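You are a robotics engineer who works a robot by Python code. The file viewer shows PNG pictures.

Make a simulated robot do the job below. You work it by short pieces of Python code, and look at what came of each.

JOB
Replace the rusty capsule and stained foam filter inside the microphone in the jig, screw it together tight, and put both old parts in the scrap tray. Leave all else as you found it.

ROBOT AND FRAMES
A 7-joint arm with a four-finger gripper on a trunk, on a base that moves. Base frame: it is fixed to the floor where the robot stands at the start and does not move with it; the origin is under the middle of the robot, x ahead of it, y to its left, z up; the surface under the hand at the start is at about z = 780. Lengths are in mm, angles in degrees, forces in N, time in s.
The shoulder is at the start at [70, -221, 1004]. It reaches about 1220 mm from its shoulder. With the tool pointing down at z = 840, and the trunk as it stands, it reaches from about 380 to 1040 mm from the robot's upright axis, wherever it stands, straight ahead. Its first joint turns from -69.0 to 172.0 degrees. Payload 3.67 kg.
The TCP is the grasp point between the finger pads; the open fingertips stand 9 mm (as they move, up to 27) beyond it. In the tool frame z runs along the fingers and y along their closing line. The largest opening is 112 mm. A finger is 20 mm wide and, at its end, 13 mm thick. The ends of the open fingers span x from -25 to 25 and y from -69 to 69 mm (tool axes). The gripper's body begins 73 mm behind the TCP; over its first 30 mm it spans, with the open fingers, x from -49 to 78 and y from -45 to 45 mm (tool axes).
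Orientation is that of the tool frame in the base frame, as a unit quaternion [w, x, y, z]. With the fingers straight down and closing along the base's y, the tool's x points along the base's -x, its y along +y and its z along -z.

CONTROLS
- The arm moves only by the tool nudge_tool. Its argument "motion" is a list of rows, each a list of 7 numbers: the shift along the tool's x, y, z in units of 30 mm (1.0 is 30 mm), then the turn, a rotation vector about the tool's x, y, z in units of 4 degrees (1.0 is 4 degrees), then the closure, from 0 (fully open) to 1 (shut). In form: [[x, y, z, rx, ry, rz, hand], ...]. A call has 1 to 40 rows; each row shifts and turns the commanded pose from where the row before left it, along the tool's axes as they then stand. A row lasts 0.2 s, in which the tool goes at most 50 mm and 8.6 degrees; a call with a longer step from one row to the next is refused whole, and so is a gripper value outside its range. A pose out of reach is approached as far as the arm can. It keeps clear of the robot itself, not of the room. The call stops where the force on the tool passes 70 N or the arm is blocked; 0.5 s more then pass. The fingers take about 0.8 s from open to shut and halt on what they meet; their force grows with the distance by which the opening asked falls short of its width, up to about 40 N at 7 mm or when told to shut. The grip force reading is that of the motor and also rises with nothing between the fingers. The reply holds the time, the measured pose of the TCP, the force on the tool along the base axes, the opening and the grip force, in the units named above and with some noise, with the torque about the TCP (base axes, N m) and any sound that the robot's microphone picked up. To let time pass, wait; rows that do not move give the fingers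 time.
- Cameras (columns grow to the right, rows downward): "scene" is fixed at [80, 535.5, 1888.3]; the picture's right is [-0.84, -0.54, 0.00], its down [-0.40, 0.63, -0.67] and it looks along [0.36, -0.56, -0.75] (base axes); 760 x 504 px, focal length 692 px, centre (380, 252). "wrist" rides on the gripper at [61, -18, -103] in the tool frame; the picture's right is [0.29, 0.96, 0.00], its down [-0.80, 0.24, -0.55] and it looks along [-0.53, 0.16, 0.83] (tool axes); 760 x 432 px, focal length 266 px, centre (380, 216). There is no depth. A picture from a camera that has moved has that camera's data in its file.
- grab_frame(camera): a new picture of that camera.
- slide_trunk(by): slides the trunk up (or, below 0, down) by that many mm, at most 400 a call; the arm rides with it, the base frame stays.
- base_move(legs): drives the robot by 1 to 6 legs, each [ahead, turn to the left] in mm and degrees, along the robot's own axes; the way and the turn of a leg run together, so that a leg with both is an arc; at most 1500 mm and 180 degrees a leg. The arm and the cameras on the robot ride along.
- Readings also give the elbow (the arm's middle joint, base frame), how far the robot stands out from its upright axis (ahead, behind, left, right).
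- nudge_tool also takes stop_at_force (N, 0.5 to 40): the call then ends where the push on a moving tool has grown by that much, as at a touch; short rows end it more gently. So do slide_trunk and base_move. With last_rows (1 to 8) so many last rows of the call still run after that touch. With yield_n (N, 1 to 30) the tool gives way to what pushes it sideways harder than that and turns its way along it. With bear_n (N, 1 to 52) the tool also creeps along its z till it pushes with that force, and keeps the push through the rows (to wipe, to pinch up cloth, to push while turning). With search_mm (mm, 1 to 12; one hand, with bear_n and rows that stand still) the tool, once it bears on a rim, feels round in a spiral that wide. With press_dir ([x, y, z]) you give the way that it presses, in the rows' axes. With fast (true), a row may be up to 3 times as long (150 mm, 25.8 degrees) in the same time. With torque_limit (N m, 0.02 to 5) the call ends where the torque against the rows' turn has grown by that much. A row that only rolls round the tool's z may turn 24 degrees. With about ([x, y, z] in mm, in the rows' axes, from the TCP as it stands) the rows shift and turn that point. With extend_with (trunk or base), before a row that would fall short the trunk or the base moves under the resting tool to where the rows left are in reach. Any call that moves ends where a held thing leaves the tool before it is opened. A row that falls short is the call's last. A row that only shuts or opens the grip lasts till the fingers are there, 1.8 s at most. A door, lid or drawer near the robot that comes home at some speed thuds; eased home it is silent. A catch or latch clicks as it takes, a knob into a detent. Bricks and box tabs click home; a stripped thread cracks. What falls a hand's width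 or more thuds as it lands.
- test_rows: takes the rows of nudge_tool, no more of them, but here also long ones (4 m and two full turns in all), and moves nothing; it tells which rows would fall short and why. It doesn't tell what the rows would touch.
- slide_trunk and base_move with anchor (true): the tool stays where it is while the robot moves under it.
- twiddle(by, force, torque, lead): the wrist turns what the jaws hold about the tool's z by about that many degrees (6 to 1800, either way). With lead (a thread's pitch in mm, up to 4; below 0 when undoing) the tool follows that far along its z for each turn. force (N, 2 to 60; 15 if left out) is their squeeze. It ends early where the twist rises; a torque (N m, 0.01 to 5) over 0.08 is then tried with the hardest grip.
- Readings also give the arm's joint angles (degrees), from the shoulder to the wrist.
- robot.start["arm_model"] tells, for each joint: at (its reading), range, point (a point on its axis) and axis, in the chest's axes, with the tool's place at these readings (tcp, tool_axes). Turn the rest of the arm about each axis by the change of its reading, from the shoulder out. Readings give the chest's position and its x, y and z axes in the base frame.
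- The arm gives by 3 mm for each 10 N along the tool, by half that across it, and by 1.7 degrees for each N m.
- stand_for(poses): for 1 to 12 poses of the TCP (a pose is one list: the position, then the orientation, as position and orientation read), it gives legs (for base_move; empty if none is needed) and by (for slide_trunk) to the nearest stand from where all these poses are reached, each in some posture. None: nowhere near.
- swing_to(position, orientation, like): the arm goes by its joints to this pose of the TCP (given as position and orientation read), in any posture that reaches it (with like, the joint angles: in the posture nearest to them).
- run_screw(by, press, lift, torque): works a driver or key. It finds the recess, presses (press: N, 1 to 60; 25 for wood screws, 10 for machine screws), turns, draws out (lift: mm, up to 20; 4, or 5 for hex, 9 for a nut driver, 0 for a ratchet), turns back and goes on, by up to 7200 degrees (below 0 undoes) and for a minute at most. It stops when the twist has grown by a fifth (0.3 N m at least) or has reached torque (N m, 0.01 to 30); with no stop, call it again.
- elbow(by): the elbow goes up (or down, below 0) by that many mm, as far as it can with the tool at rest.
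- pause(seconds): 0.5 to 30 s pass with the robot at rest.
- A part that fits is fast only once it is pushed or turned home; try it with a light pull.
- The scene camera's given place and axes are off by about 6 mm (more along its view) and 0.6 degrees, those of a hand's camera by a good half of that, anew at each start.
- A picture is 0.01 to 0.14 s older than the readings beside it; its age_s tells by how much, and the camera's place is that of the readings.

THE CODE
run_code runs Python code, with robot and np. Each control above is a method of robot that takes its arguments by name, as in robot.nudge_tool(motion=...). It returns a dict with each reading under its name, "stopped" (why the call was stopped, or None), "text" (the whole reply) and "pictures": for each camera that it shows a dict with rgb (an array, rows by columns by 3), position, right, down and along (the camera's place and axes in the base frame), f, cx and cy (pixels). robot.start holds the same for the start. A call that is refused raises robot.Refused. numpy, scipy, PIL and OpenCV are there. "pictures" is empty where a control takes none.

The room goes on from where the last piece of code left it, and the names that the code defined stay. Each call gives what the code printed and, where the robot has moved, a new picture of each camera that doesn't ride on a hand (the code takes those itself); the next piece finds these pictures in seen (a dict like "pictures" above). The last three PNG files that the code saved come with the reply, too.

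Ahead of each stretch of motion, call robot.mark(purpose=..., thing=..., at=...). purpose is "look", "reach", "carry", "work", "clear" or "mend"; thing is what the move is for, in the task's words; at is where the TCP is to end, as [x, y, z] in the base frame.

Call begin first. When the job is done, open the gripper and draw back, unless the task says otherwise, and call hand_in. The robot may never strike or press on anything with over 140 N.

Request:
begin()

```text
The code runs in /workdir/runs/start0.
t: 0.0
position: [426.0, -598.3, 1132.0]
orientation: [0.002, -0.001, 1.0, 0.0]
ft_force: [0.6, 0.1, 0.6]
ft_torque: [-0.01, 0.02, 0.03]
width: 112.4
grasp_force: 0.0
joint angles: [169.6, -4.3, -54.6, 111.5, 12.0, -66.4, -58.8]
elbow: [184.5, -210.7, 1512.6]
trunk travel left (down, up): [-452.0, 388.0]
robot x, y, heading: [0.0, -1.4, 0.2]
stands out: [489.0, 280.0, 300.0, 675.0]
chest position: [-1.0, -0.6, 1003.8]
chest axes: [[1.0, 0.0, -0.0001], [0.0, 1.0, 0.0004], [0.0001, -0.0004, 1.0]]
at 0 s; pictures: scene
```

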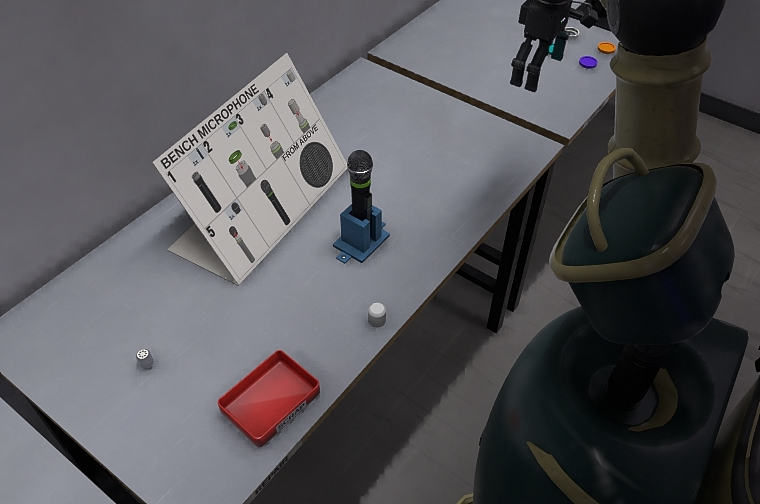

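```python
from PIL import Image
import json
print(robot.start.keys())
print(robot.start['arm_model'])
s=robot.grab_frame(camera='scene')
p=s['pictures']['scene']
print({k:v for k,v in p.items() if k!='rgb'})
im=Image.fromarray(p['rgb'])
im.crop((140,40,400,300)).resize((1300,1300),Image.LANCZOS).save('a.png')
im.crop((110,280,410,460)).resize((1500,900),Image.LANCZOS).save('b.png')
w=robot.grab_frame(camera='wrist')['pictures']['wrist']
print({k:v for k,v in w.items() if k!='rgb'})
Image.fromarray(w['rgb']).resize((1520,864),Image.LANCZOS).save('c.png')
```

```text
dict_keys(['stopped', 'text', 't', 'position', 'orientation', 'ft_force', 'ft_torque', 'width', 'grasp_force', 'joint angles', 'elbow', 'trunk travel left (down, up)', 'robot x, y, heading', 'stands out', 'chest position', 'chest axes', 'pictures', 'arm_model'])
{'at': [169.6, -4.32, -54.6, 111.48, 12.03, -66.37, -58.81], 'range': [[-66.0, 170.0], [-23.0, 147.0], [-147.0, 147.0], [2.0, 144.0], [-164.0, 164.0], [-115.0, 115.0], [-172.0, 172.0]], 'point': [[69.9, -135.8, 0.1], [69.9, -221.1, 0.2], [98.0, -209.3, 153.2], [184.7, -211.4, 508.6], [271.5, -340.2, 479.9], [426.4, -596.1, 349.4], [426.5, -596.1, 294.4]], 'axis': [[0.0, -1.0, 0.0004], [0.9836, -0.0001, -0.1805], [0.18, 0.0757, 0.9808], [0.7938, 0.5776, -0.1902], [0.4746, -0.784, -0.4], [-0.8556, -0.5176, -0.0008], [0.0012, -0.0004, -1.0]], 'slides': [False, False, False, False, False, False, False], 'tcp': [426.7, -596.2, 127.9], 'tool_axes': [[-1.0, 0.0004, -0.0012], [0.0004, 1.0, -0.0004], [0.0012, -0.0004, -1.0]]}
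{'position': array([  80. ,  535.5, 1888.3]), 'right': array([-0.8407, -0.5415,  0.    ]), 'down': array([-0.4041,  0.6273, -0.6658]), 'along': array([ 0.3605, -0.5597, -0.7462]), 'f': 692.4, 'cx': 380.0, 'cy': 252.0, 'age_s': 0.024}
{'position': array([ 365.3, -616.2, 1233.3]), 'right': array([-0.288 ,  0.9576, -0.0011]), 'down': array([0.7959, 0.2399, 0.556 ]), 'along': array([ 0.5327,  0.1592, -0.8312]), 'f': 265.9, 'cx': 380.0, 'cy': 216.0, 'age_s': 0.033}
at 0 s; pictures: a.png, b.png, c.png
```

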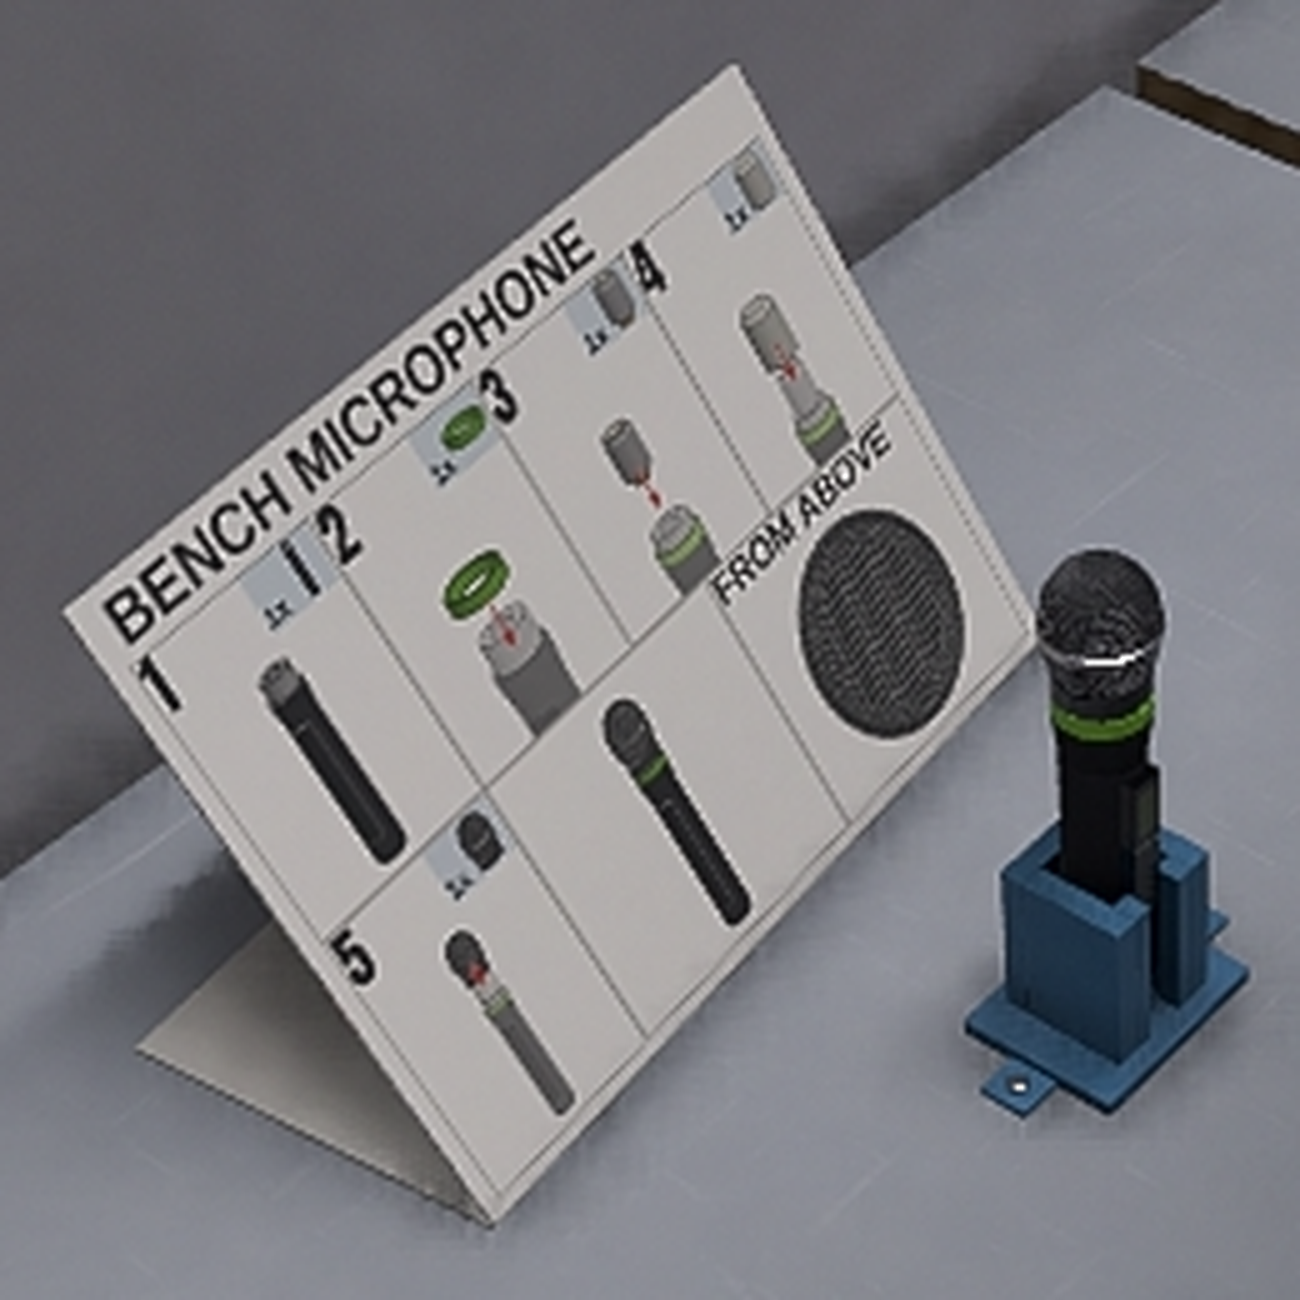

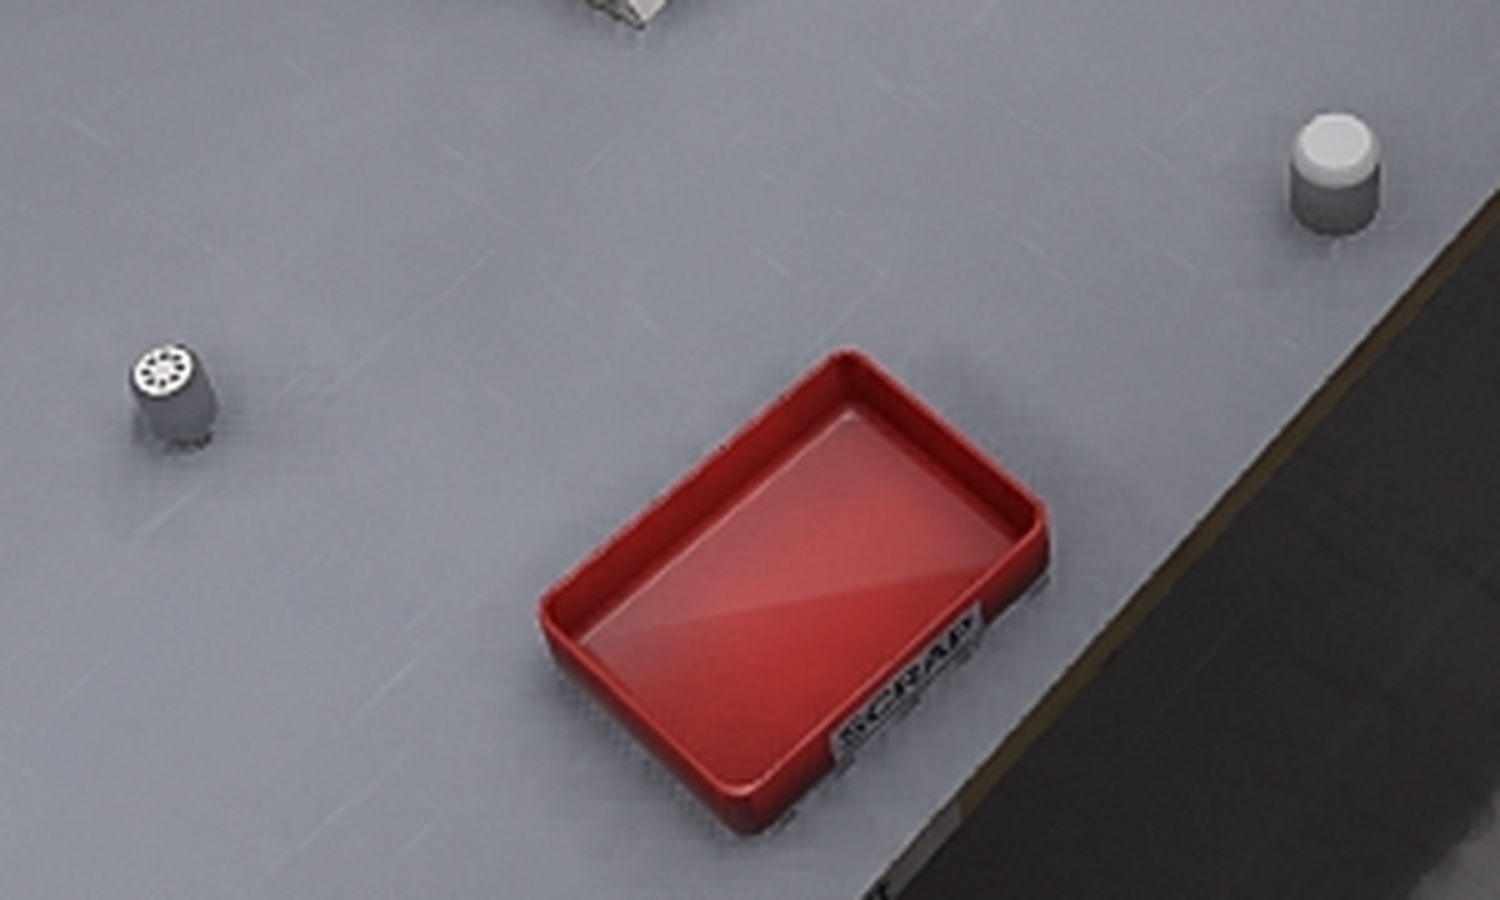

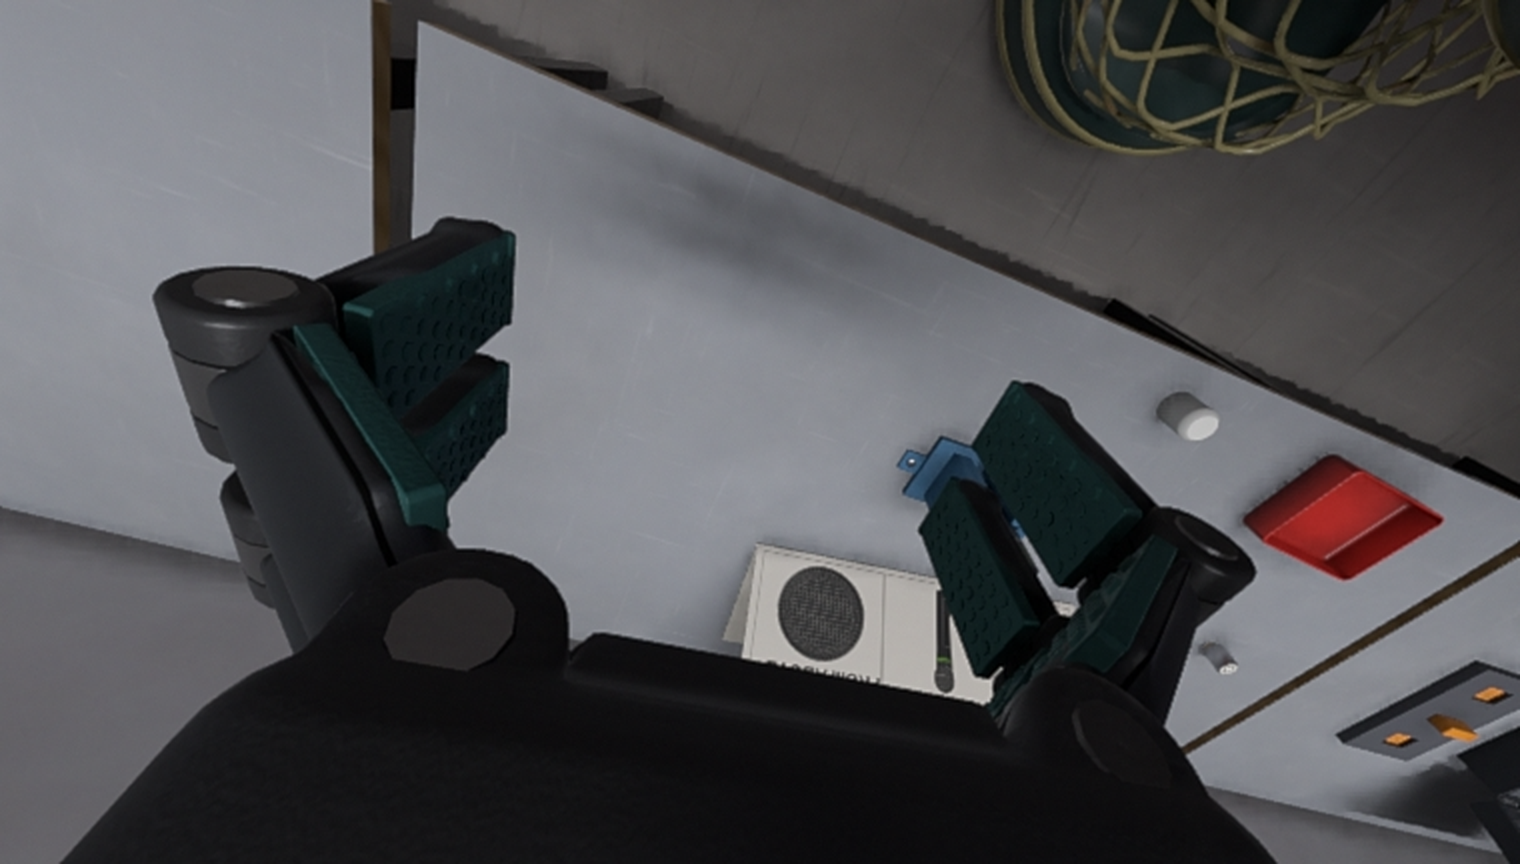

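```python
import cv2
from scipy.spatial.transform import Rotation as Rot
def grab(cam,n=1):
    ps=[robot.grab_frame(camera=cam)['pictures'][cam] for _ in range(n)]
    p=dict(ps[-1]); p['rgb']=np.mean([q['rgb'].astype(float) for q in ps],0).round().astype(np.uint8)
    for k in ('position','right','down','along'): p[k]=np.mean([q[k] for q in ps],0)
    return p
def ray(p,u,v):
    d=p['along']+p['right']*(u-p['cx'])/p['f']+p['down']*(v-p['cy'])/p['f']
    return np.array(p['position'],float),d/np.linalg.norm(d)
def onz(p,u,v,z):
    o,d=ray(p,u,v); return o+d*(z-o[2])/d[2]
def proj(p,X):
    X=np.asarray(X,float)-p['position']
    z=X@p['along']
    return np.stack([p['cx']+p['f']*(X@p['right'])/z,p['cy']+p['f']*(X@p['down'])/z],-1)
def tri(obs):
    A=np.zeros((3,3));b=np.zeros(3)
    for p,u,v in obs:
        o,d=ray(p,u,v);M=np.eye(3)-np.outer(d,d);A+=M;b+=M@o
    X=np.linalg.solve(A,b)
    return X,[float(np.linalg.norm(np.cross(X-ray(p,u,v)[0],ray(p,u,v)[1]))) for p,u,v in obs]
def crop(p,box,s,name,gamma=1.0):
    a=p['rgb']
    if gamma!=1: a=(255*(a/255.)**gamma).astype(np.uint8)
    im=Image.fromarray(a).crop(box); im.resize((int(im.width*s),int(im.height*s)),Image.BICUBIC).save(name)
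S0=grab('scene',12); W0=grab('wrist',8)
print(robot.grab_frame(camera='scene')['text'])
src=np.float32([[140+65/5,40+607/5],[140+735/5,40+63/5],[140+1040/5,40+635/5],[140+495/5,40+1222/5]])-0.5
dst=np.float32([[0,0],[1500,0],[1500,1050],[0,1050]])
M=cv2.getPerspectiveTransform(src,dst)
Image.fromarray(cv2.warpPerspective(S0['rgb'],M,(1500,1050),flags=cv2.INTER_CUBIC)).save('a.png')
print('foam top',tri([(S0,110+1335/5,280+140/5),(W0,1203/2,425/2)]))
print('caps top',tri([(S0,110+162/5,280+369/5),(W0,1229/2,667/2)]))
print('foam base',onz(S0,110+1335/5,280+202/5,780))
print('caps base',onz(S0,110+187/5,280+420/5,780))
for nm,u,v in [('tab',1018,1086),('c1',966,1022),('c2',1108,1102),('c3',1249,968)]:
    print(nm,onz(S0,140+u/5,40+v/5,785))
for u,v in [(845,350),(1045,510),(742,795),(540,610)]: print('tray',onz(S0,110+u/5,280+v/5,810))
for u,v in [(495,1222),(1040,635),(137,1048)]: print('card',onz(S0,140+u/5,40+v/5,780))
crop(S0,(320,140,400,270),10,'b.png',0.7)
crop(S0,(125,338,165,378),20,'c.png')
```

```text
taken
foam top (array([ 514.03868349, -140.57180154,  818.10117909]), [8.64234344523378, 8.642343445233882])
caps top (array([822.26361839, 179.51618921, 815.770248  ]), [5.6903990632316575, 5.690399063231742])
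foam base [ 522.54727852 -140.6745851   780.        ]
caps base [829.62433755 176.8522307  780.        ]
tab [ 669.92664654 -237.81118765  785.        ]
c1 [ 709.76324527 -255.8638099   785.        ]
c2 [ 632.82001072 -251.00679485  785.        ]
c3 [ 624.20824257 -349.00087025  785.        ]
tray [626.48878193  32.64914385 810.        ]
tray [523.95942039  47.57384976 810.        ]
tray [544.62427945 191.77382425 810.        ]
tray [648.74088359 175.70757081 810.        ]
card [811.10145366 -63.41488374 780.        ]
card [ 828.84898798 -484.75984686  780.        ]
card [1003.77066402  -53.90289872  780.        ]
at 0 s; pictures: a.png, b.png, c.png
```

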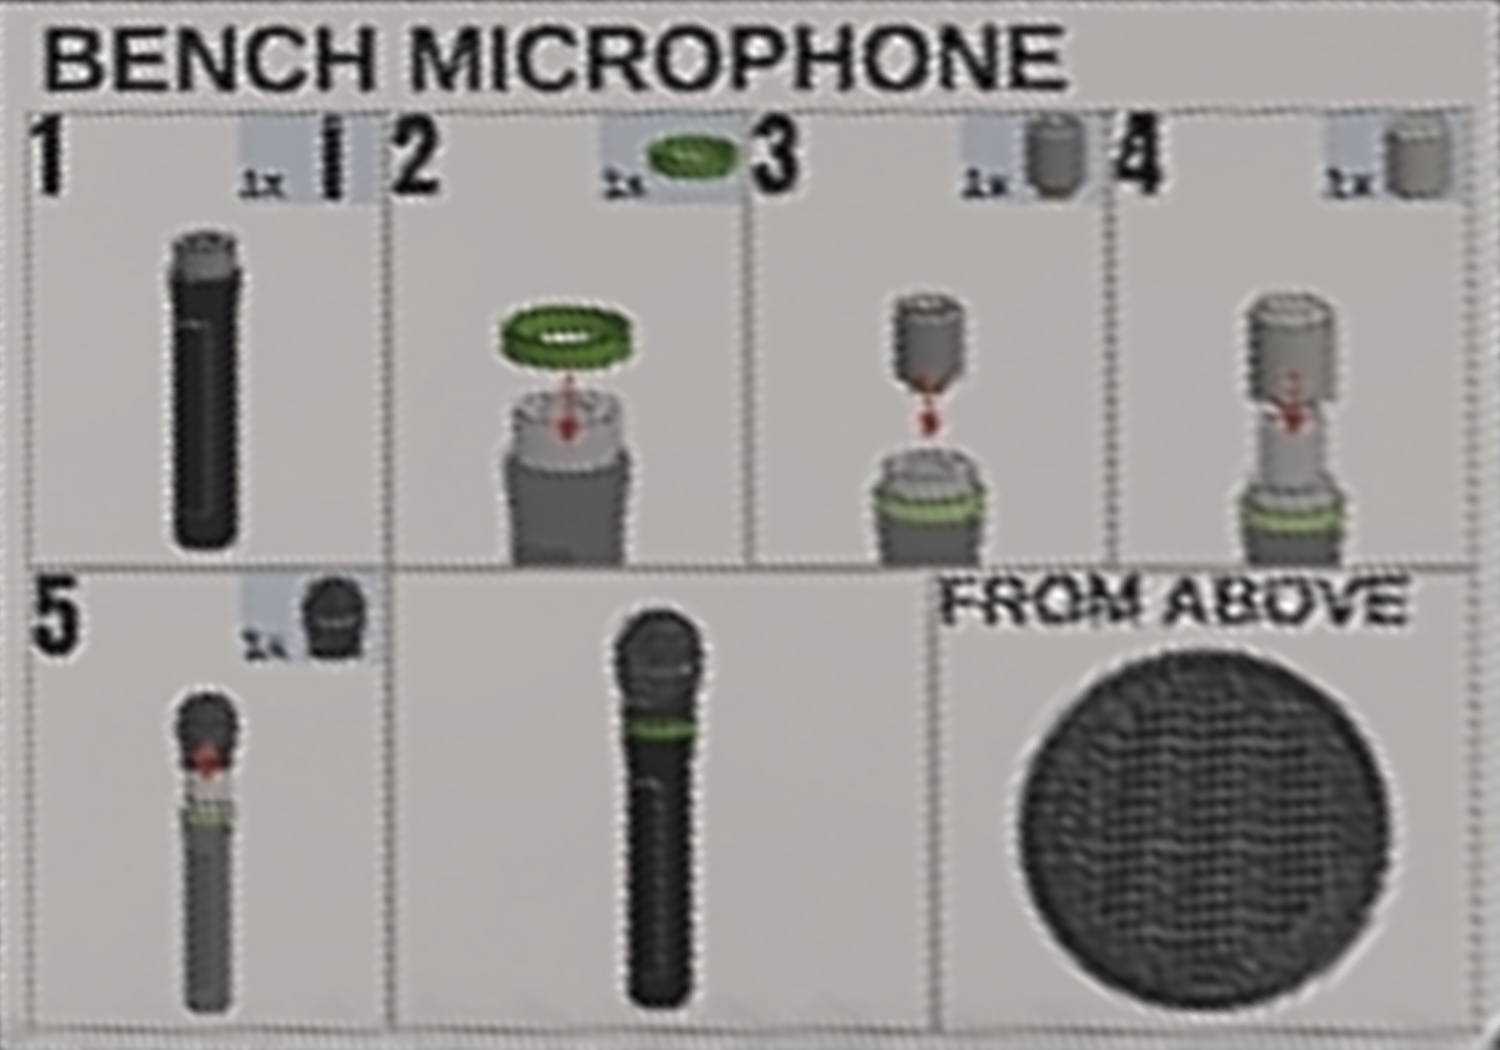

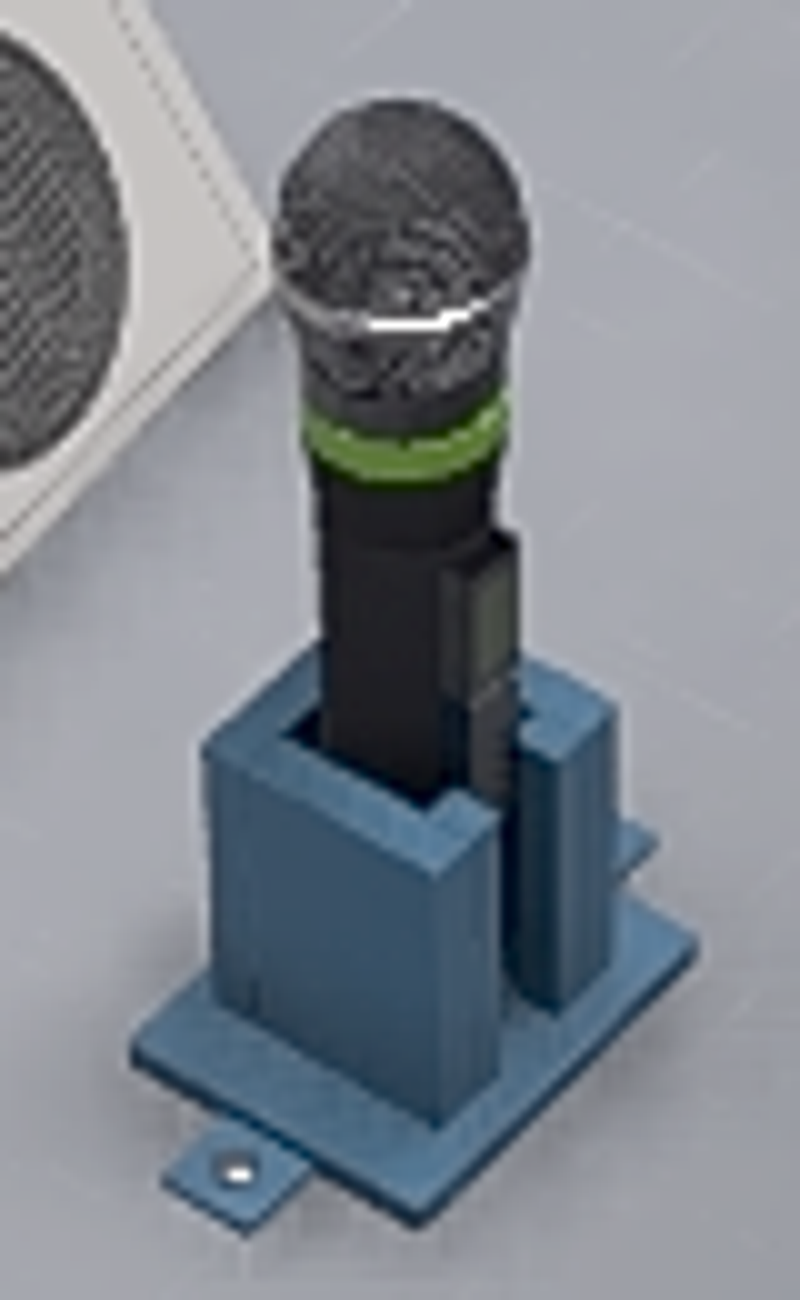

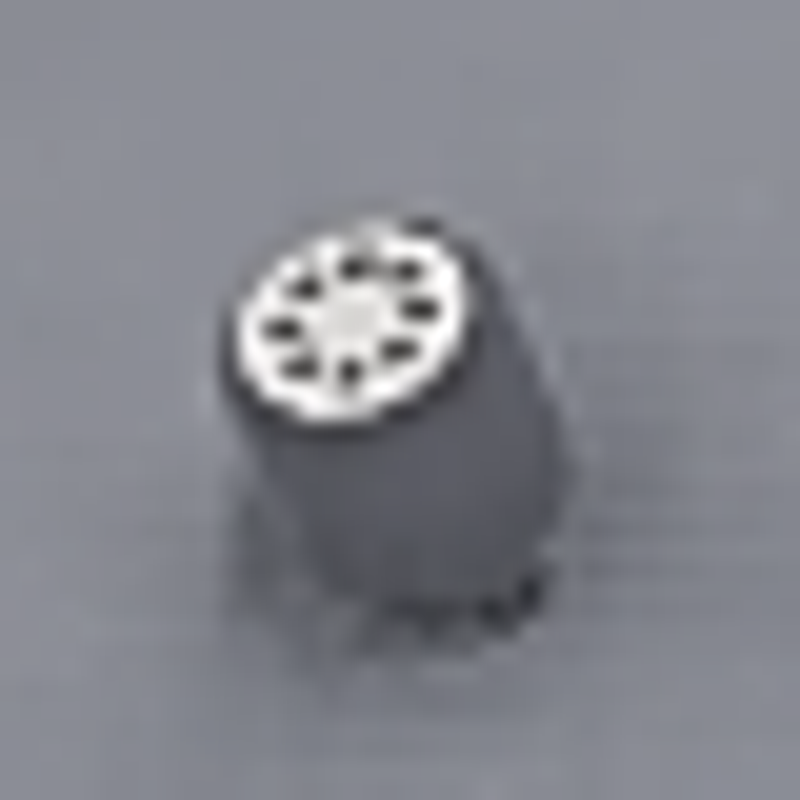

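```python
def onaxis(p,u,v,xy):
    o,d=ray(p,u,v); t=((np.array(xy)-o[:2])@d[:2])/(d[:2]@d[:2]); return o+t*d,t
for nm,u,v in [('band',402,247),('ring',407,415)]:
    print(nm,onaxis(S0,320+u/10,140+v/10,(667,-302)))
print('tab far W',onz(W0,911/2,461/2,785),'corners',onz(W0,942/2,437/2,785),onz(W0,903/2,490/2,785))
def Rof(r):
    q=r['orientation']; return Rot.from_quat([q[1],q[2],q[3],q[0]])
RD=Rot.from_matrix(np.diag([-1.,1,-1]))
def Ryaw(a): return Rot.from_euler('z',a,degrees=True)*RD
def quat(R):
    q=R.as_quat(); return [q[3],q[0],q[1],q[2]]
last=robot.start
def show(r):
    global last
    last=r
    R=Rof(r); e=(R*RD.inv()).as_euler('xyz',degrees=True)
    print('t',r['t'],'pos',r['position'],'eul',np.round(e,1),'F',r['ft_force'],'T',r['ft_torque'],'w',r['width'],'g',r['grasp_force'],'stop',r['stopped'])
def rows_from(P0,R0,poses):
    rows=[];P=np.array(P0,float);R=R0
    for Q,S,h in poses:
        d=R.inv().apply(np.array(Q)-P)/30; rv=(R.inv()*S).as_rotvec(degrees=True)/4
        rows.append([*map(float,d),*map(float,rv),float(h)]);P=np.array(Q,float);R=S
    return rows
pts=[(667,-302,1110),(667,-302,1010),(667,-302,1110),(560,-380,820),(585,110,1000),(585,110,830),(825,178,900),(825,178,820),(667,-302,1080),(518,-140,820)]
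t=robot.test_rows(motion=rows_from(last['position'],Rof(last),[(p_,RD,0) for p_ in pts]))
print(t['text'])
print(robot.stand_for(poses=[[*p_,*quat(RD)] for p_ in pts])['text'])
```

```text
band (array([ 665.75206033, -302.87190807,  997.54334249]), np.float64(1356.2523199308127))
ring (array([ 665.70483137, -302.90479745,  953.53963962]), np.float64(1385.5503185457615))
tab far W [ 641.89598815 -367.66070157  785.        ] corners [ 604.88174053 -350.81714927  785.        ] [ 680.5415257  -358.64925373  785.        ]
every row is in reach
legs: [[0.0, 15.0]]
by: 0.0
at 0 s; pictures: scene
```

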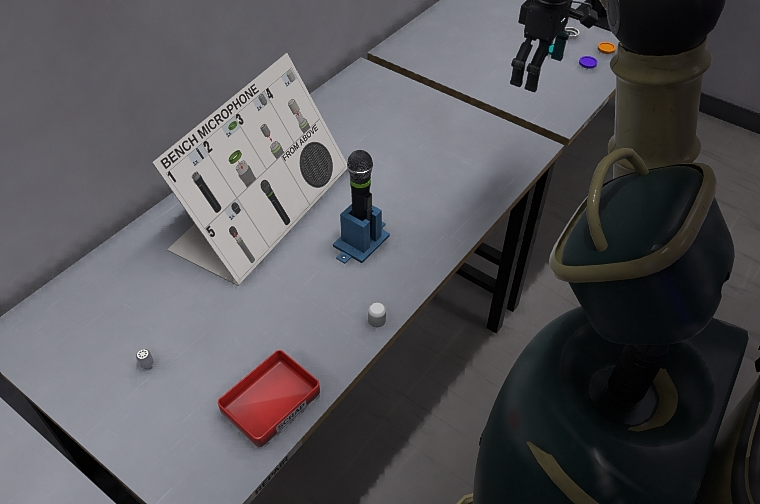

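```python
from scipy.spatial.transform import Slerp
from scipy.ndimage import gaussian_filter1d
hand=0.0
def path_poses(P0,R0,way,R1=None,h0=0,h1=None,vmax=42,acc=14,blend=25,rspan=(0,1),hspan=(0,1)):
    pts=np.array([P0]+[np.array(w,float) for w in way],float)
    # rounded corners
    out=[pts[0]]
    for i in range(1,len(pts)-1):
        a,b,c=pts[i-1],pts[i],pts[i+1]
        la,lc=np.linalg.norm(a-b),np.linalg.norm(c-b)
        bl=blend[i-1] if hasattr(blend,'__len__') else blend
        r=min(bl,la*0.5 if i>1 else la*0.9,lc*0.5 if i<len(pts)-2 else lc*0.9)
        A=b+(a-b)/la*r;C=b+(c-b)/lc*r
        for t in np.linspace(0,1,15): out.append((1-t)**2*A+2*t*(1-t)*b+t*t*C)
    out.append(pts[-1]);out=np.array(out)
    s=np.r_[0,np.cumsum(np.linalg.norm(np.diff(out,axis=0),axis=1))];L=s[-1]
    R1=R0 if R1 is None else R1; h1=h0 if h1 is None else h1
    ang=np.degrees((R0.inv()*R1).magnitude())
    n=1
    while True:
        k=np.arange(1,n+1);v=np.minimum(vmax,np.minimum(k,n+1-k)*acc).astype(float)
        if v.sum()>=L and ang*v.max()/v.sum()/(rspan[1]-rspan[0])<=8: break
        n+=1
    f=np.cumsum(v)/v.sum()
    sl=Slerp([0,1],Rot.concatenate([R0,R1]))
    res=[]
    for t in f:
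        P=np.array([np.interp(t*L,s,out[:,j]) for j in range(3)])
        tr=float(np.clip((t-rspan[0])/(rspan[1]-rspan[0]),0,1));th=float(np.clip((t-hspan[0])/(hspan[1]-hspan[0]),0,1))
        res.append((P,sl(tr),h0+(h1-h0)*th))
    return res
CP=np.array(last['position'],float);CR=Rof(last)
def go(way,R1=None,h=None,test=False,opts={},frommeas=True,**kw):
    global hand,CP,CR
    P0,R0=(np.array(last['position'],float),Rof(last)) if frommeas else (CP,CR)
    if R1 is None: R1=CR
    poses=path_poses(P0,R0,way,R1,hand,h,**kw)
    rows=rows_from(P0,R0,poses)
    if test:
        print(len(rows),robot.test_rows(motion=rows)['text']);return
    r=robot.nudge_tool(motion=rows,**opts)
    hand=poses[-1][2];CP=poses[-1][0];CR=R1
    show(r);return r
CR=RD
robot.mark(purpose='reach',thing='microphone grille',at=[660,-302,1005])
r=go([(620,-352,1105)],RD)
print(r['text'])
W1=grab('wrist',6)
crop(W1,(0,0,760,432),2,'a.png',0.8)
```

```text
t 2.5 pos [620.9, -350.2, 1104.8] eul [-0.1  0.1  0.1] F [0.5, -0.2, -0.5] T [-0.03, -0.01, 0.01] w 112.4 g 0.1 stop None
t: 2.5
position: [620.9, -350.2, 1104.8]
orientation: [-0.001, -0.001, 1.0, -0.001]
ft_force: [0.5, -0.2, -0.5]
ft_torque: [-0.03, -0.01, 0.01]
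width: 112.4
grasp_force: 0.1
joint angles: [165.0, -13.6, -27.2, 107.5, 20.4, -66.3, -32.6]
elbow: [231.3, -114.2, 1486.9]
joints allow a turn about the tool's z of: [0.0, -150.0]
trunk travel left (down, up): [-452.0, 388.0]
robot x, y, heading: [0.0, -1.4, 0.2]
stands out: [686.0, 280.0, 300.0, 428.0]
chest position: [-0.8, -0.2, 1003.4]
chest axes: [[1.0, 0.0, -0.0003], [0.0, 1.0, -0.0001], [0.0003, 0.0001, 1.0]]
at 2 s; pictures: scene, a.png
```

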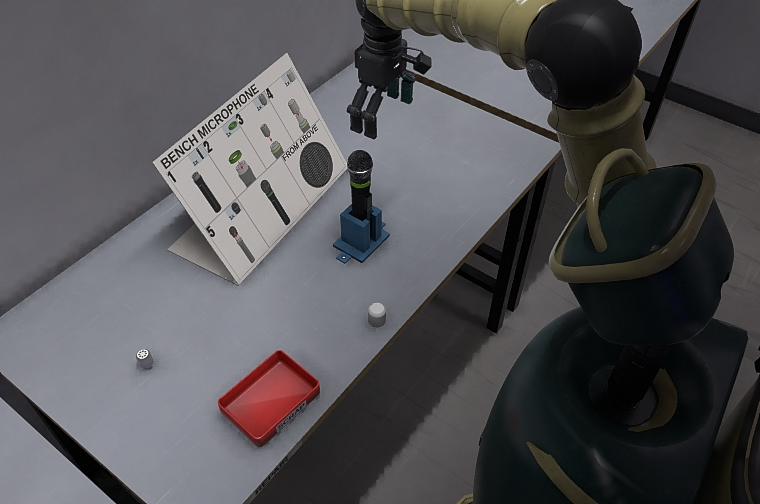

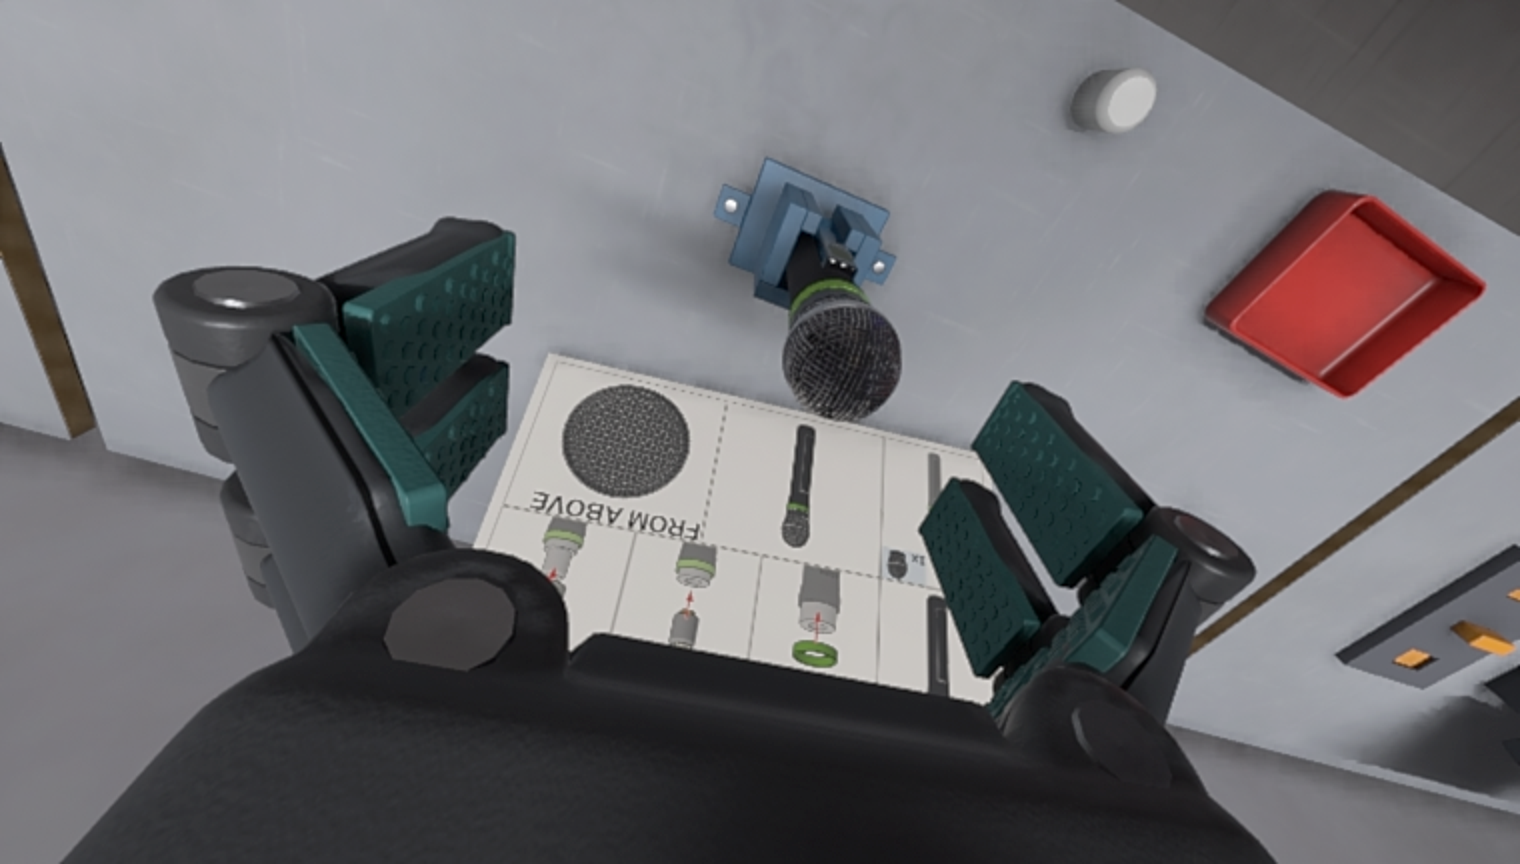

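```python
print('grille',tri([(S0,360.2,163.2),(W1,842/2,360/2)]))
print('screw far',tri([(W0,911/2,461/2),(W1,730/2,205/2)]))
print('corner',tri([(W0,942/2,437/2),(W1,767/2,158/2)]))
print('foam',tri([(W0,1203/2,425/2),(W1,1131/2,100/2)]),tri([(S0,110+1335/5,280+140/5),(W1,1131/2,100/2)]))
print('screw near',tri([(S0,343.6,257.1),(W1,879/2,266/2)]))
print(onz(W1,730/2,205/2,785),onz(W1,879/2,266/2,785))
print('cardcorner',tri([(W0,757/2,543/2),(W1,550/2,353/2)]))
for a in (-24,24):
    print(robot.test_rows(motion=[[0,0,0,0,0,a/4,0]]*8)['text'])
crop(W1,(345,70,465,220),8,'a.png',0.7)
crop(W1,(260,250,440,345),8,'b.png',1)
```

```text
grille (array([ 655.93777367, -302.98188396,  999.00741874]), [9.677976314085747, 9.677976314085688])
screw far (array([ 640.77944464, -367.83083462,  785.90529368]), [0.6373291157174656, 0.6373291157175539])
corner (array([ 603.4317029 , -351.01436244,  786.27001806]), [0.9477383187985422, 0.9477383187985868])
foam (array([ 504.24681257, -146.71639701,  820.11055301]), [0.027305342163074682, 0.02730534216295904]) (array([ 512.86763007, -143.12649539,  821.81569542]), [9.471232234765512, 9.471232234765367])
screw near (array([ 659.95848795, -239.58508894,  784.14534821]), [9.944457893551697, 9.944457893551824])
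[ 640.43545553 -367.44476257  785.        ] [ 650.08916557 -243.5868387   785.        ]
cardcorner (array([ 803.7028072 , -487.31639906,  783.42409994]), [1.8458920512693116, 1.8458920512693342])
would fall short: row 7, 8 (row 7: joint 1, 7 at its end (1 is at the shoulder); short by 2.0 mm and 12.0 degrees; another posture of the arm reaches the last pose; with extend_with the robot looks for a place from which the rows are in reach)
every row is in reach
at 2 s; pictures: scene, a.png, b.png
```

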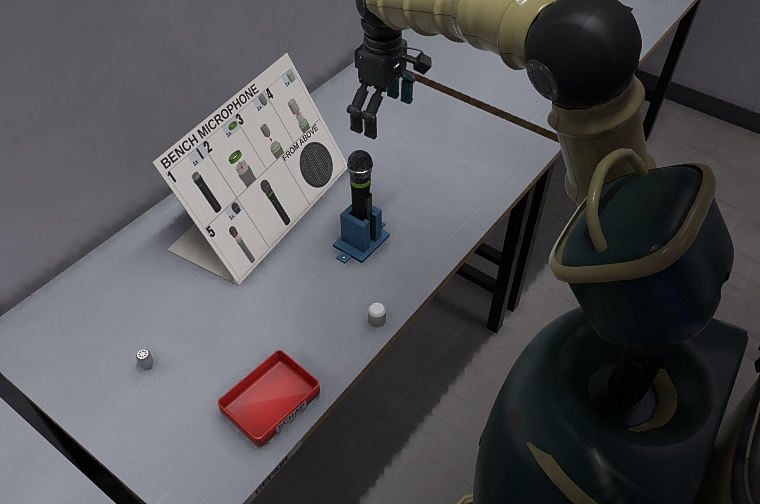

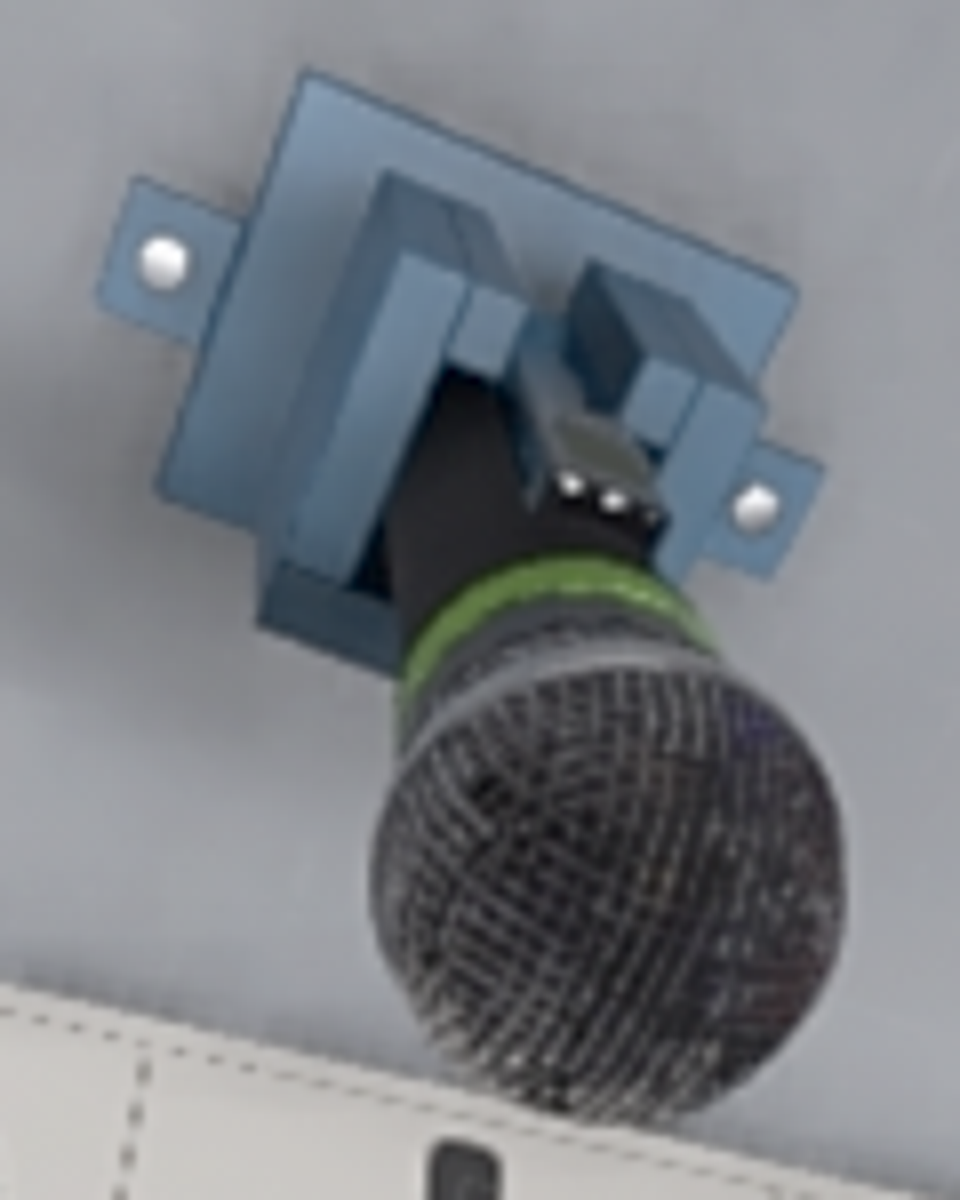

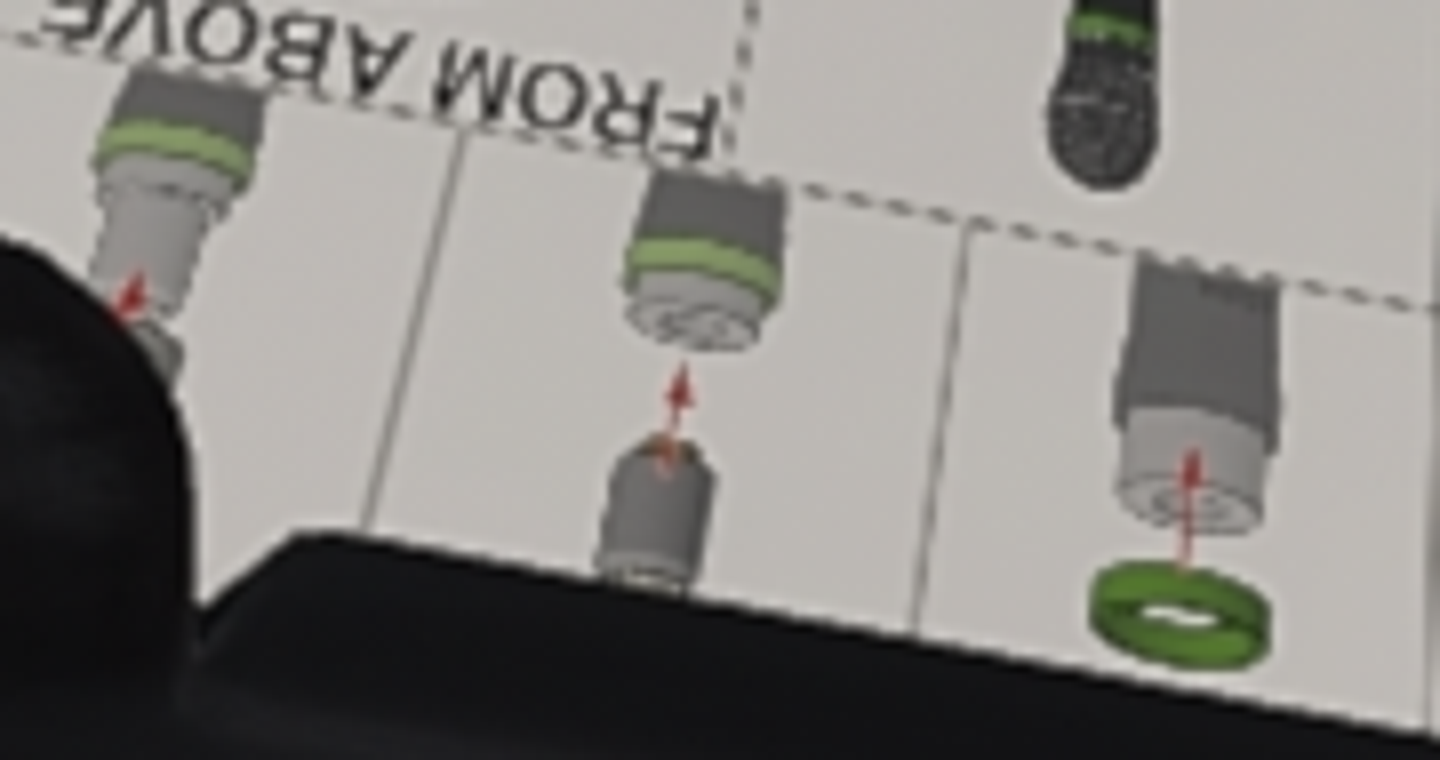

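```python
print(onz(W1,421.0,179.9,999))
def toolcam(p,r):
    R=Rof(r).inv();q=dict(p)
    q['position']=R.apply(p['position']-np.array(r['position']))
    for k in('right','down','along'):q[k]=R.apply(p[k])
    return q
TC=toolcam(W1,last);print({k:v for k,v in TC.items() if k!='rgb'})
def onplane(p,u,v,ax,val):
    o,d=ray(p,u,v);return o+d*(val-o[ax])/d[ax]
for u,v in [(514,233),(512,322),(508,364),(507,430),(372,315)]: print('L',onplane(TC,u/2,v/2,1,-56.2).round(1))
for u,v in [(1014,383),(972,444),(951,480),(919,529),(1143,513),(1066,584),(1040,626),(984,676)]: print('R',onplane(TC,u/2,v/2,1,56.2).round(1))
r1=last
def H(w): return 1-w/112.4
robot.mark(purpose='reach',thing='microphone grille',at=[648,-305,1005])
r=go([(648,-305,1066)],RD,h=H(78))
W2=grab('wrist',6);r2=r;S2=grab('scene',6)
crop(W2,(0,0,760,432),2,'a.png',0.8)
crop(S2,(310,60,430,220),8,'b.png',0.7)
```

```text
[ 645.54820388 -305.93878779  999.        ]
{'position': array([  61.43852068,  -18.17960256, -101.04108188]), 'right': array([ 2.85784369e-01,  9.58273142e-01, -8.42488773e-04]), 'down': array([-0.79746962,  0.23719696, -0.55477267]), 'along': array([-0.53148323,  0.15920444,  0.83202121]), 'f': 265.9, 'cx': 380.0, 'cy': 216.0, 'age_s': 0.025}
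L [ 24.2 -56.2   5. ]
L [  5.  -56.2   5.9]
L [ -4.6 -56.2   4.6]
L [-23.5 -56.2   5.6]
L [ 25.2 -56.2 -39.7]
R [21.3 56.2  9.3]
R [ 2.2 56.2 10.4]
R [-9.5 56.2  9.7]
R [-28.5  56.2  10.1]
R [ 23.9  56.2 -38.3]
R [  4.6  56.2 -36.7]
R [ -5.2  56.2 -38.7]
R [-24.6  56.2 -37.1]
t 3.8 pos [649.3, -304.9, 1065.1] eul [-0.2  0.2 -0.1] F [0.4, 0.8, 0.2] T [-0.02, 0.01, 0.04] w 77.6 g 0.1 stop None
at 4 s; pictures: scene, a.png, b.png
```

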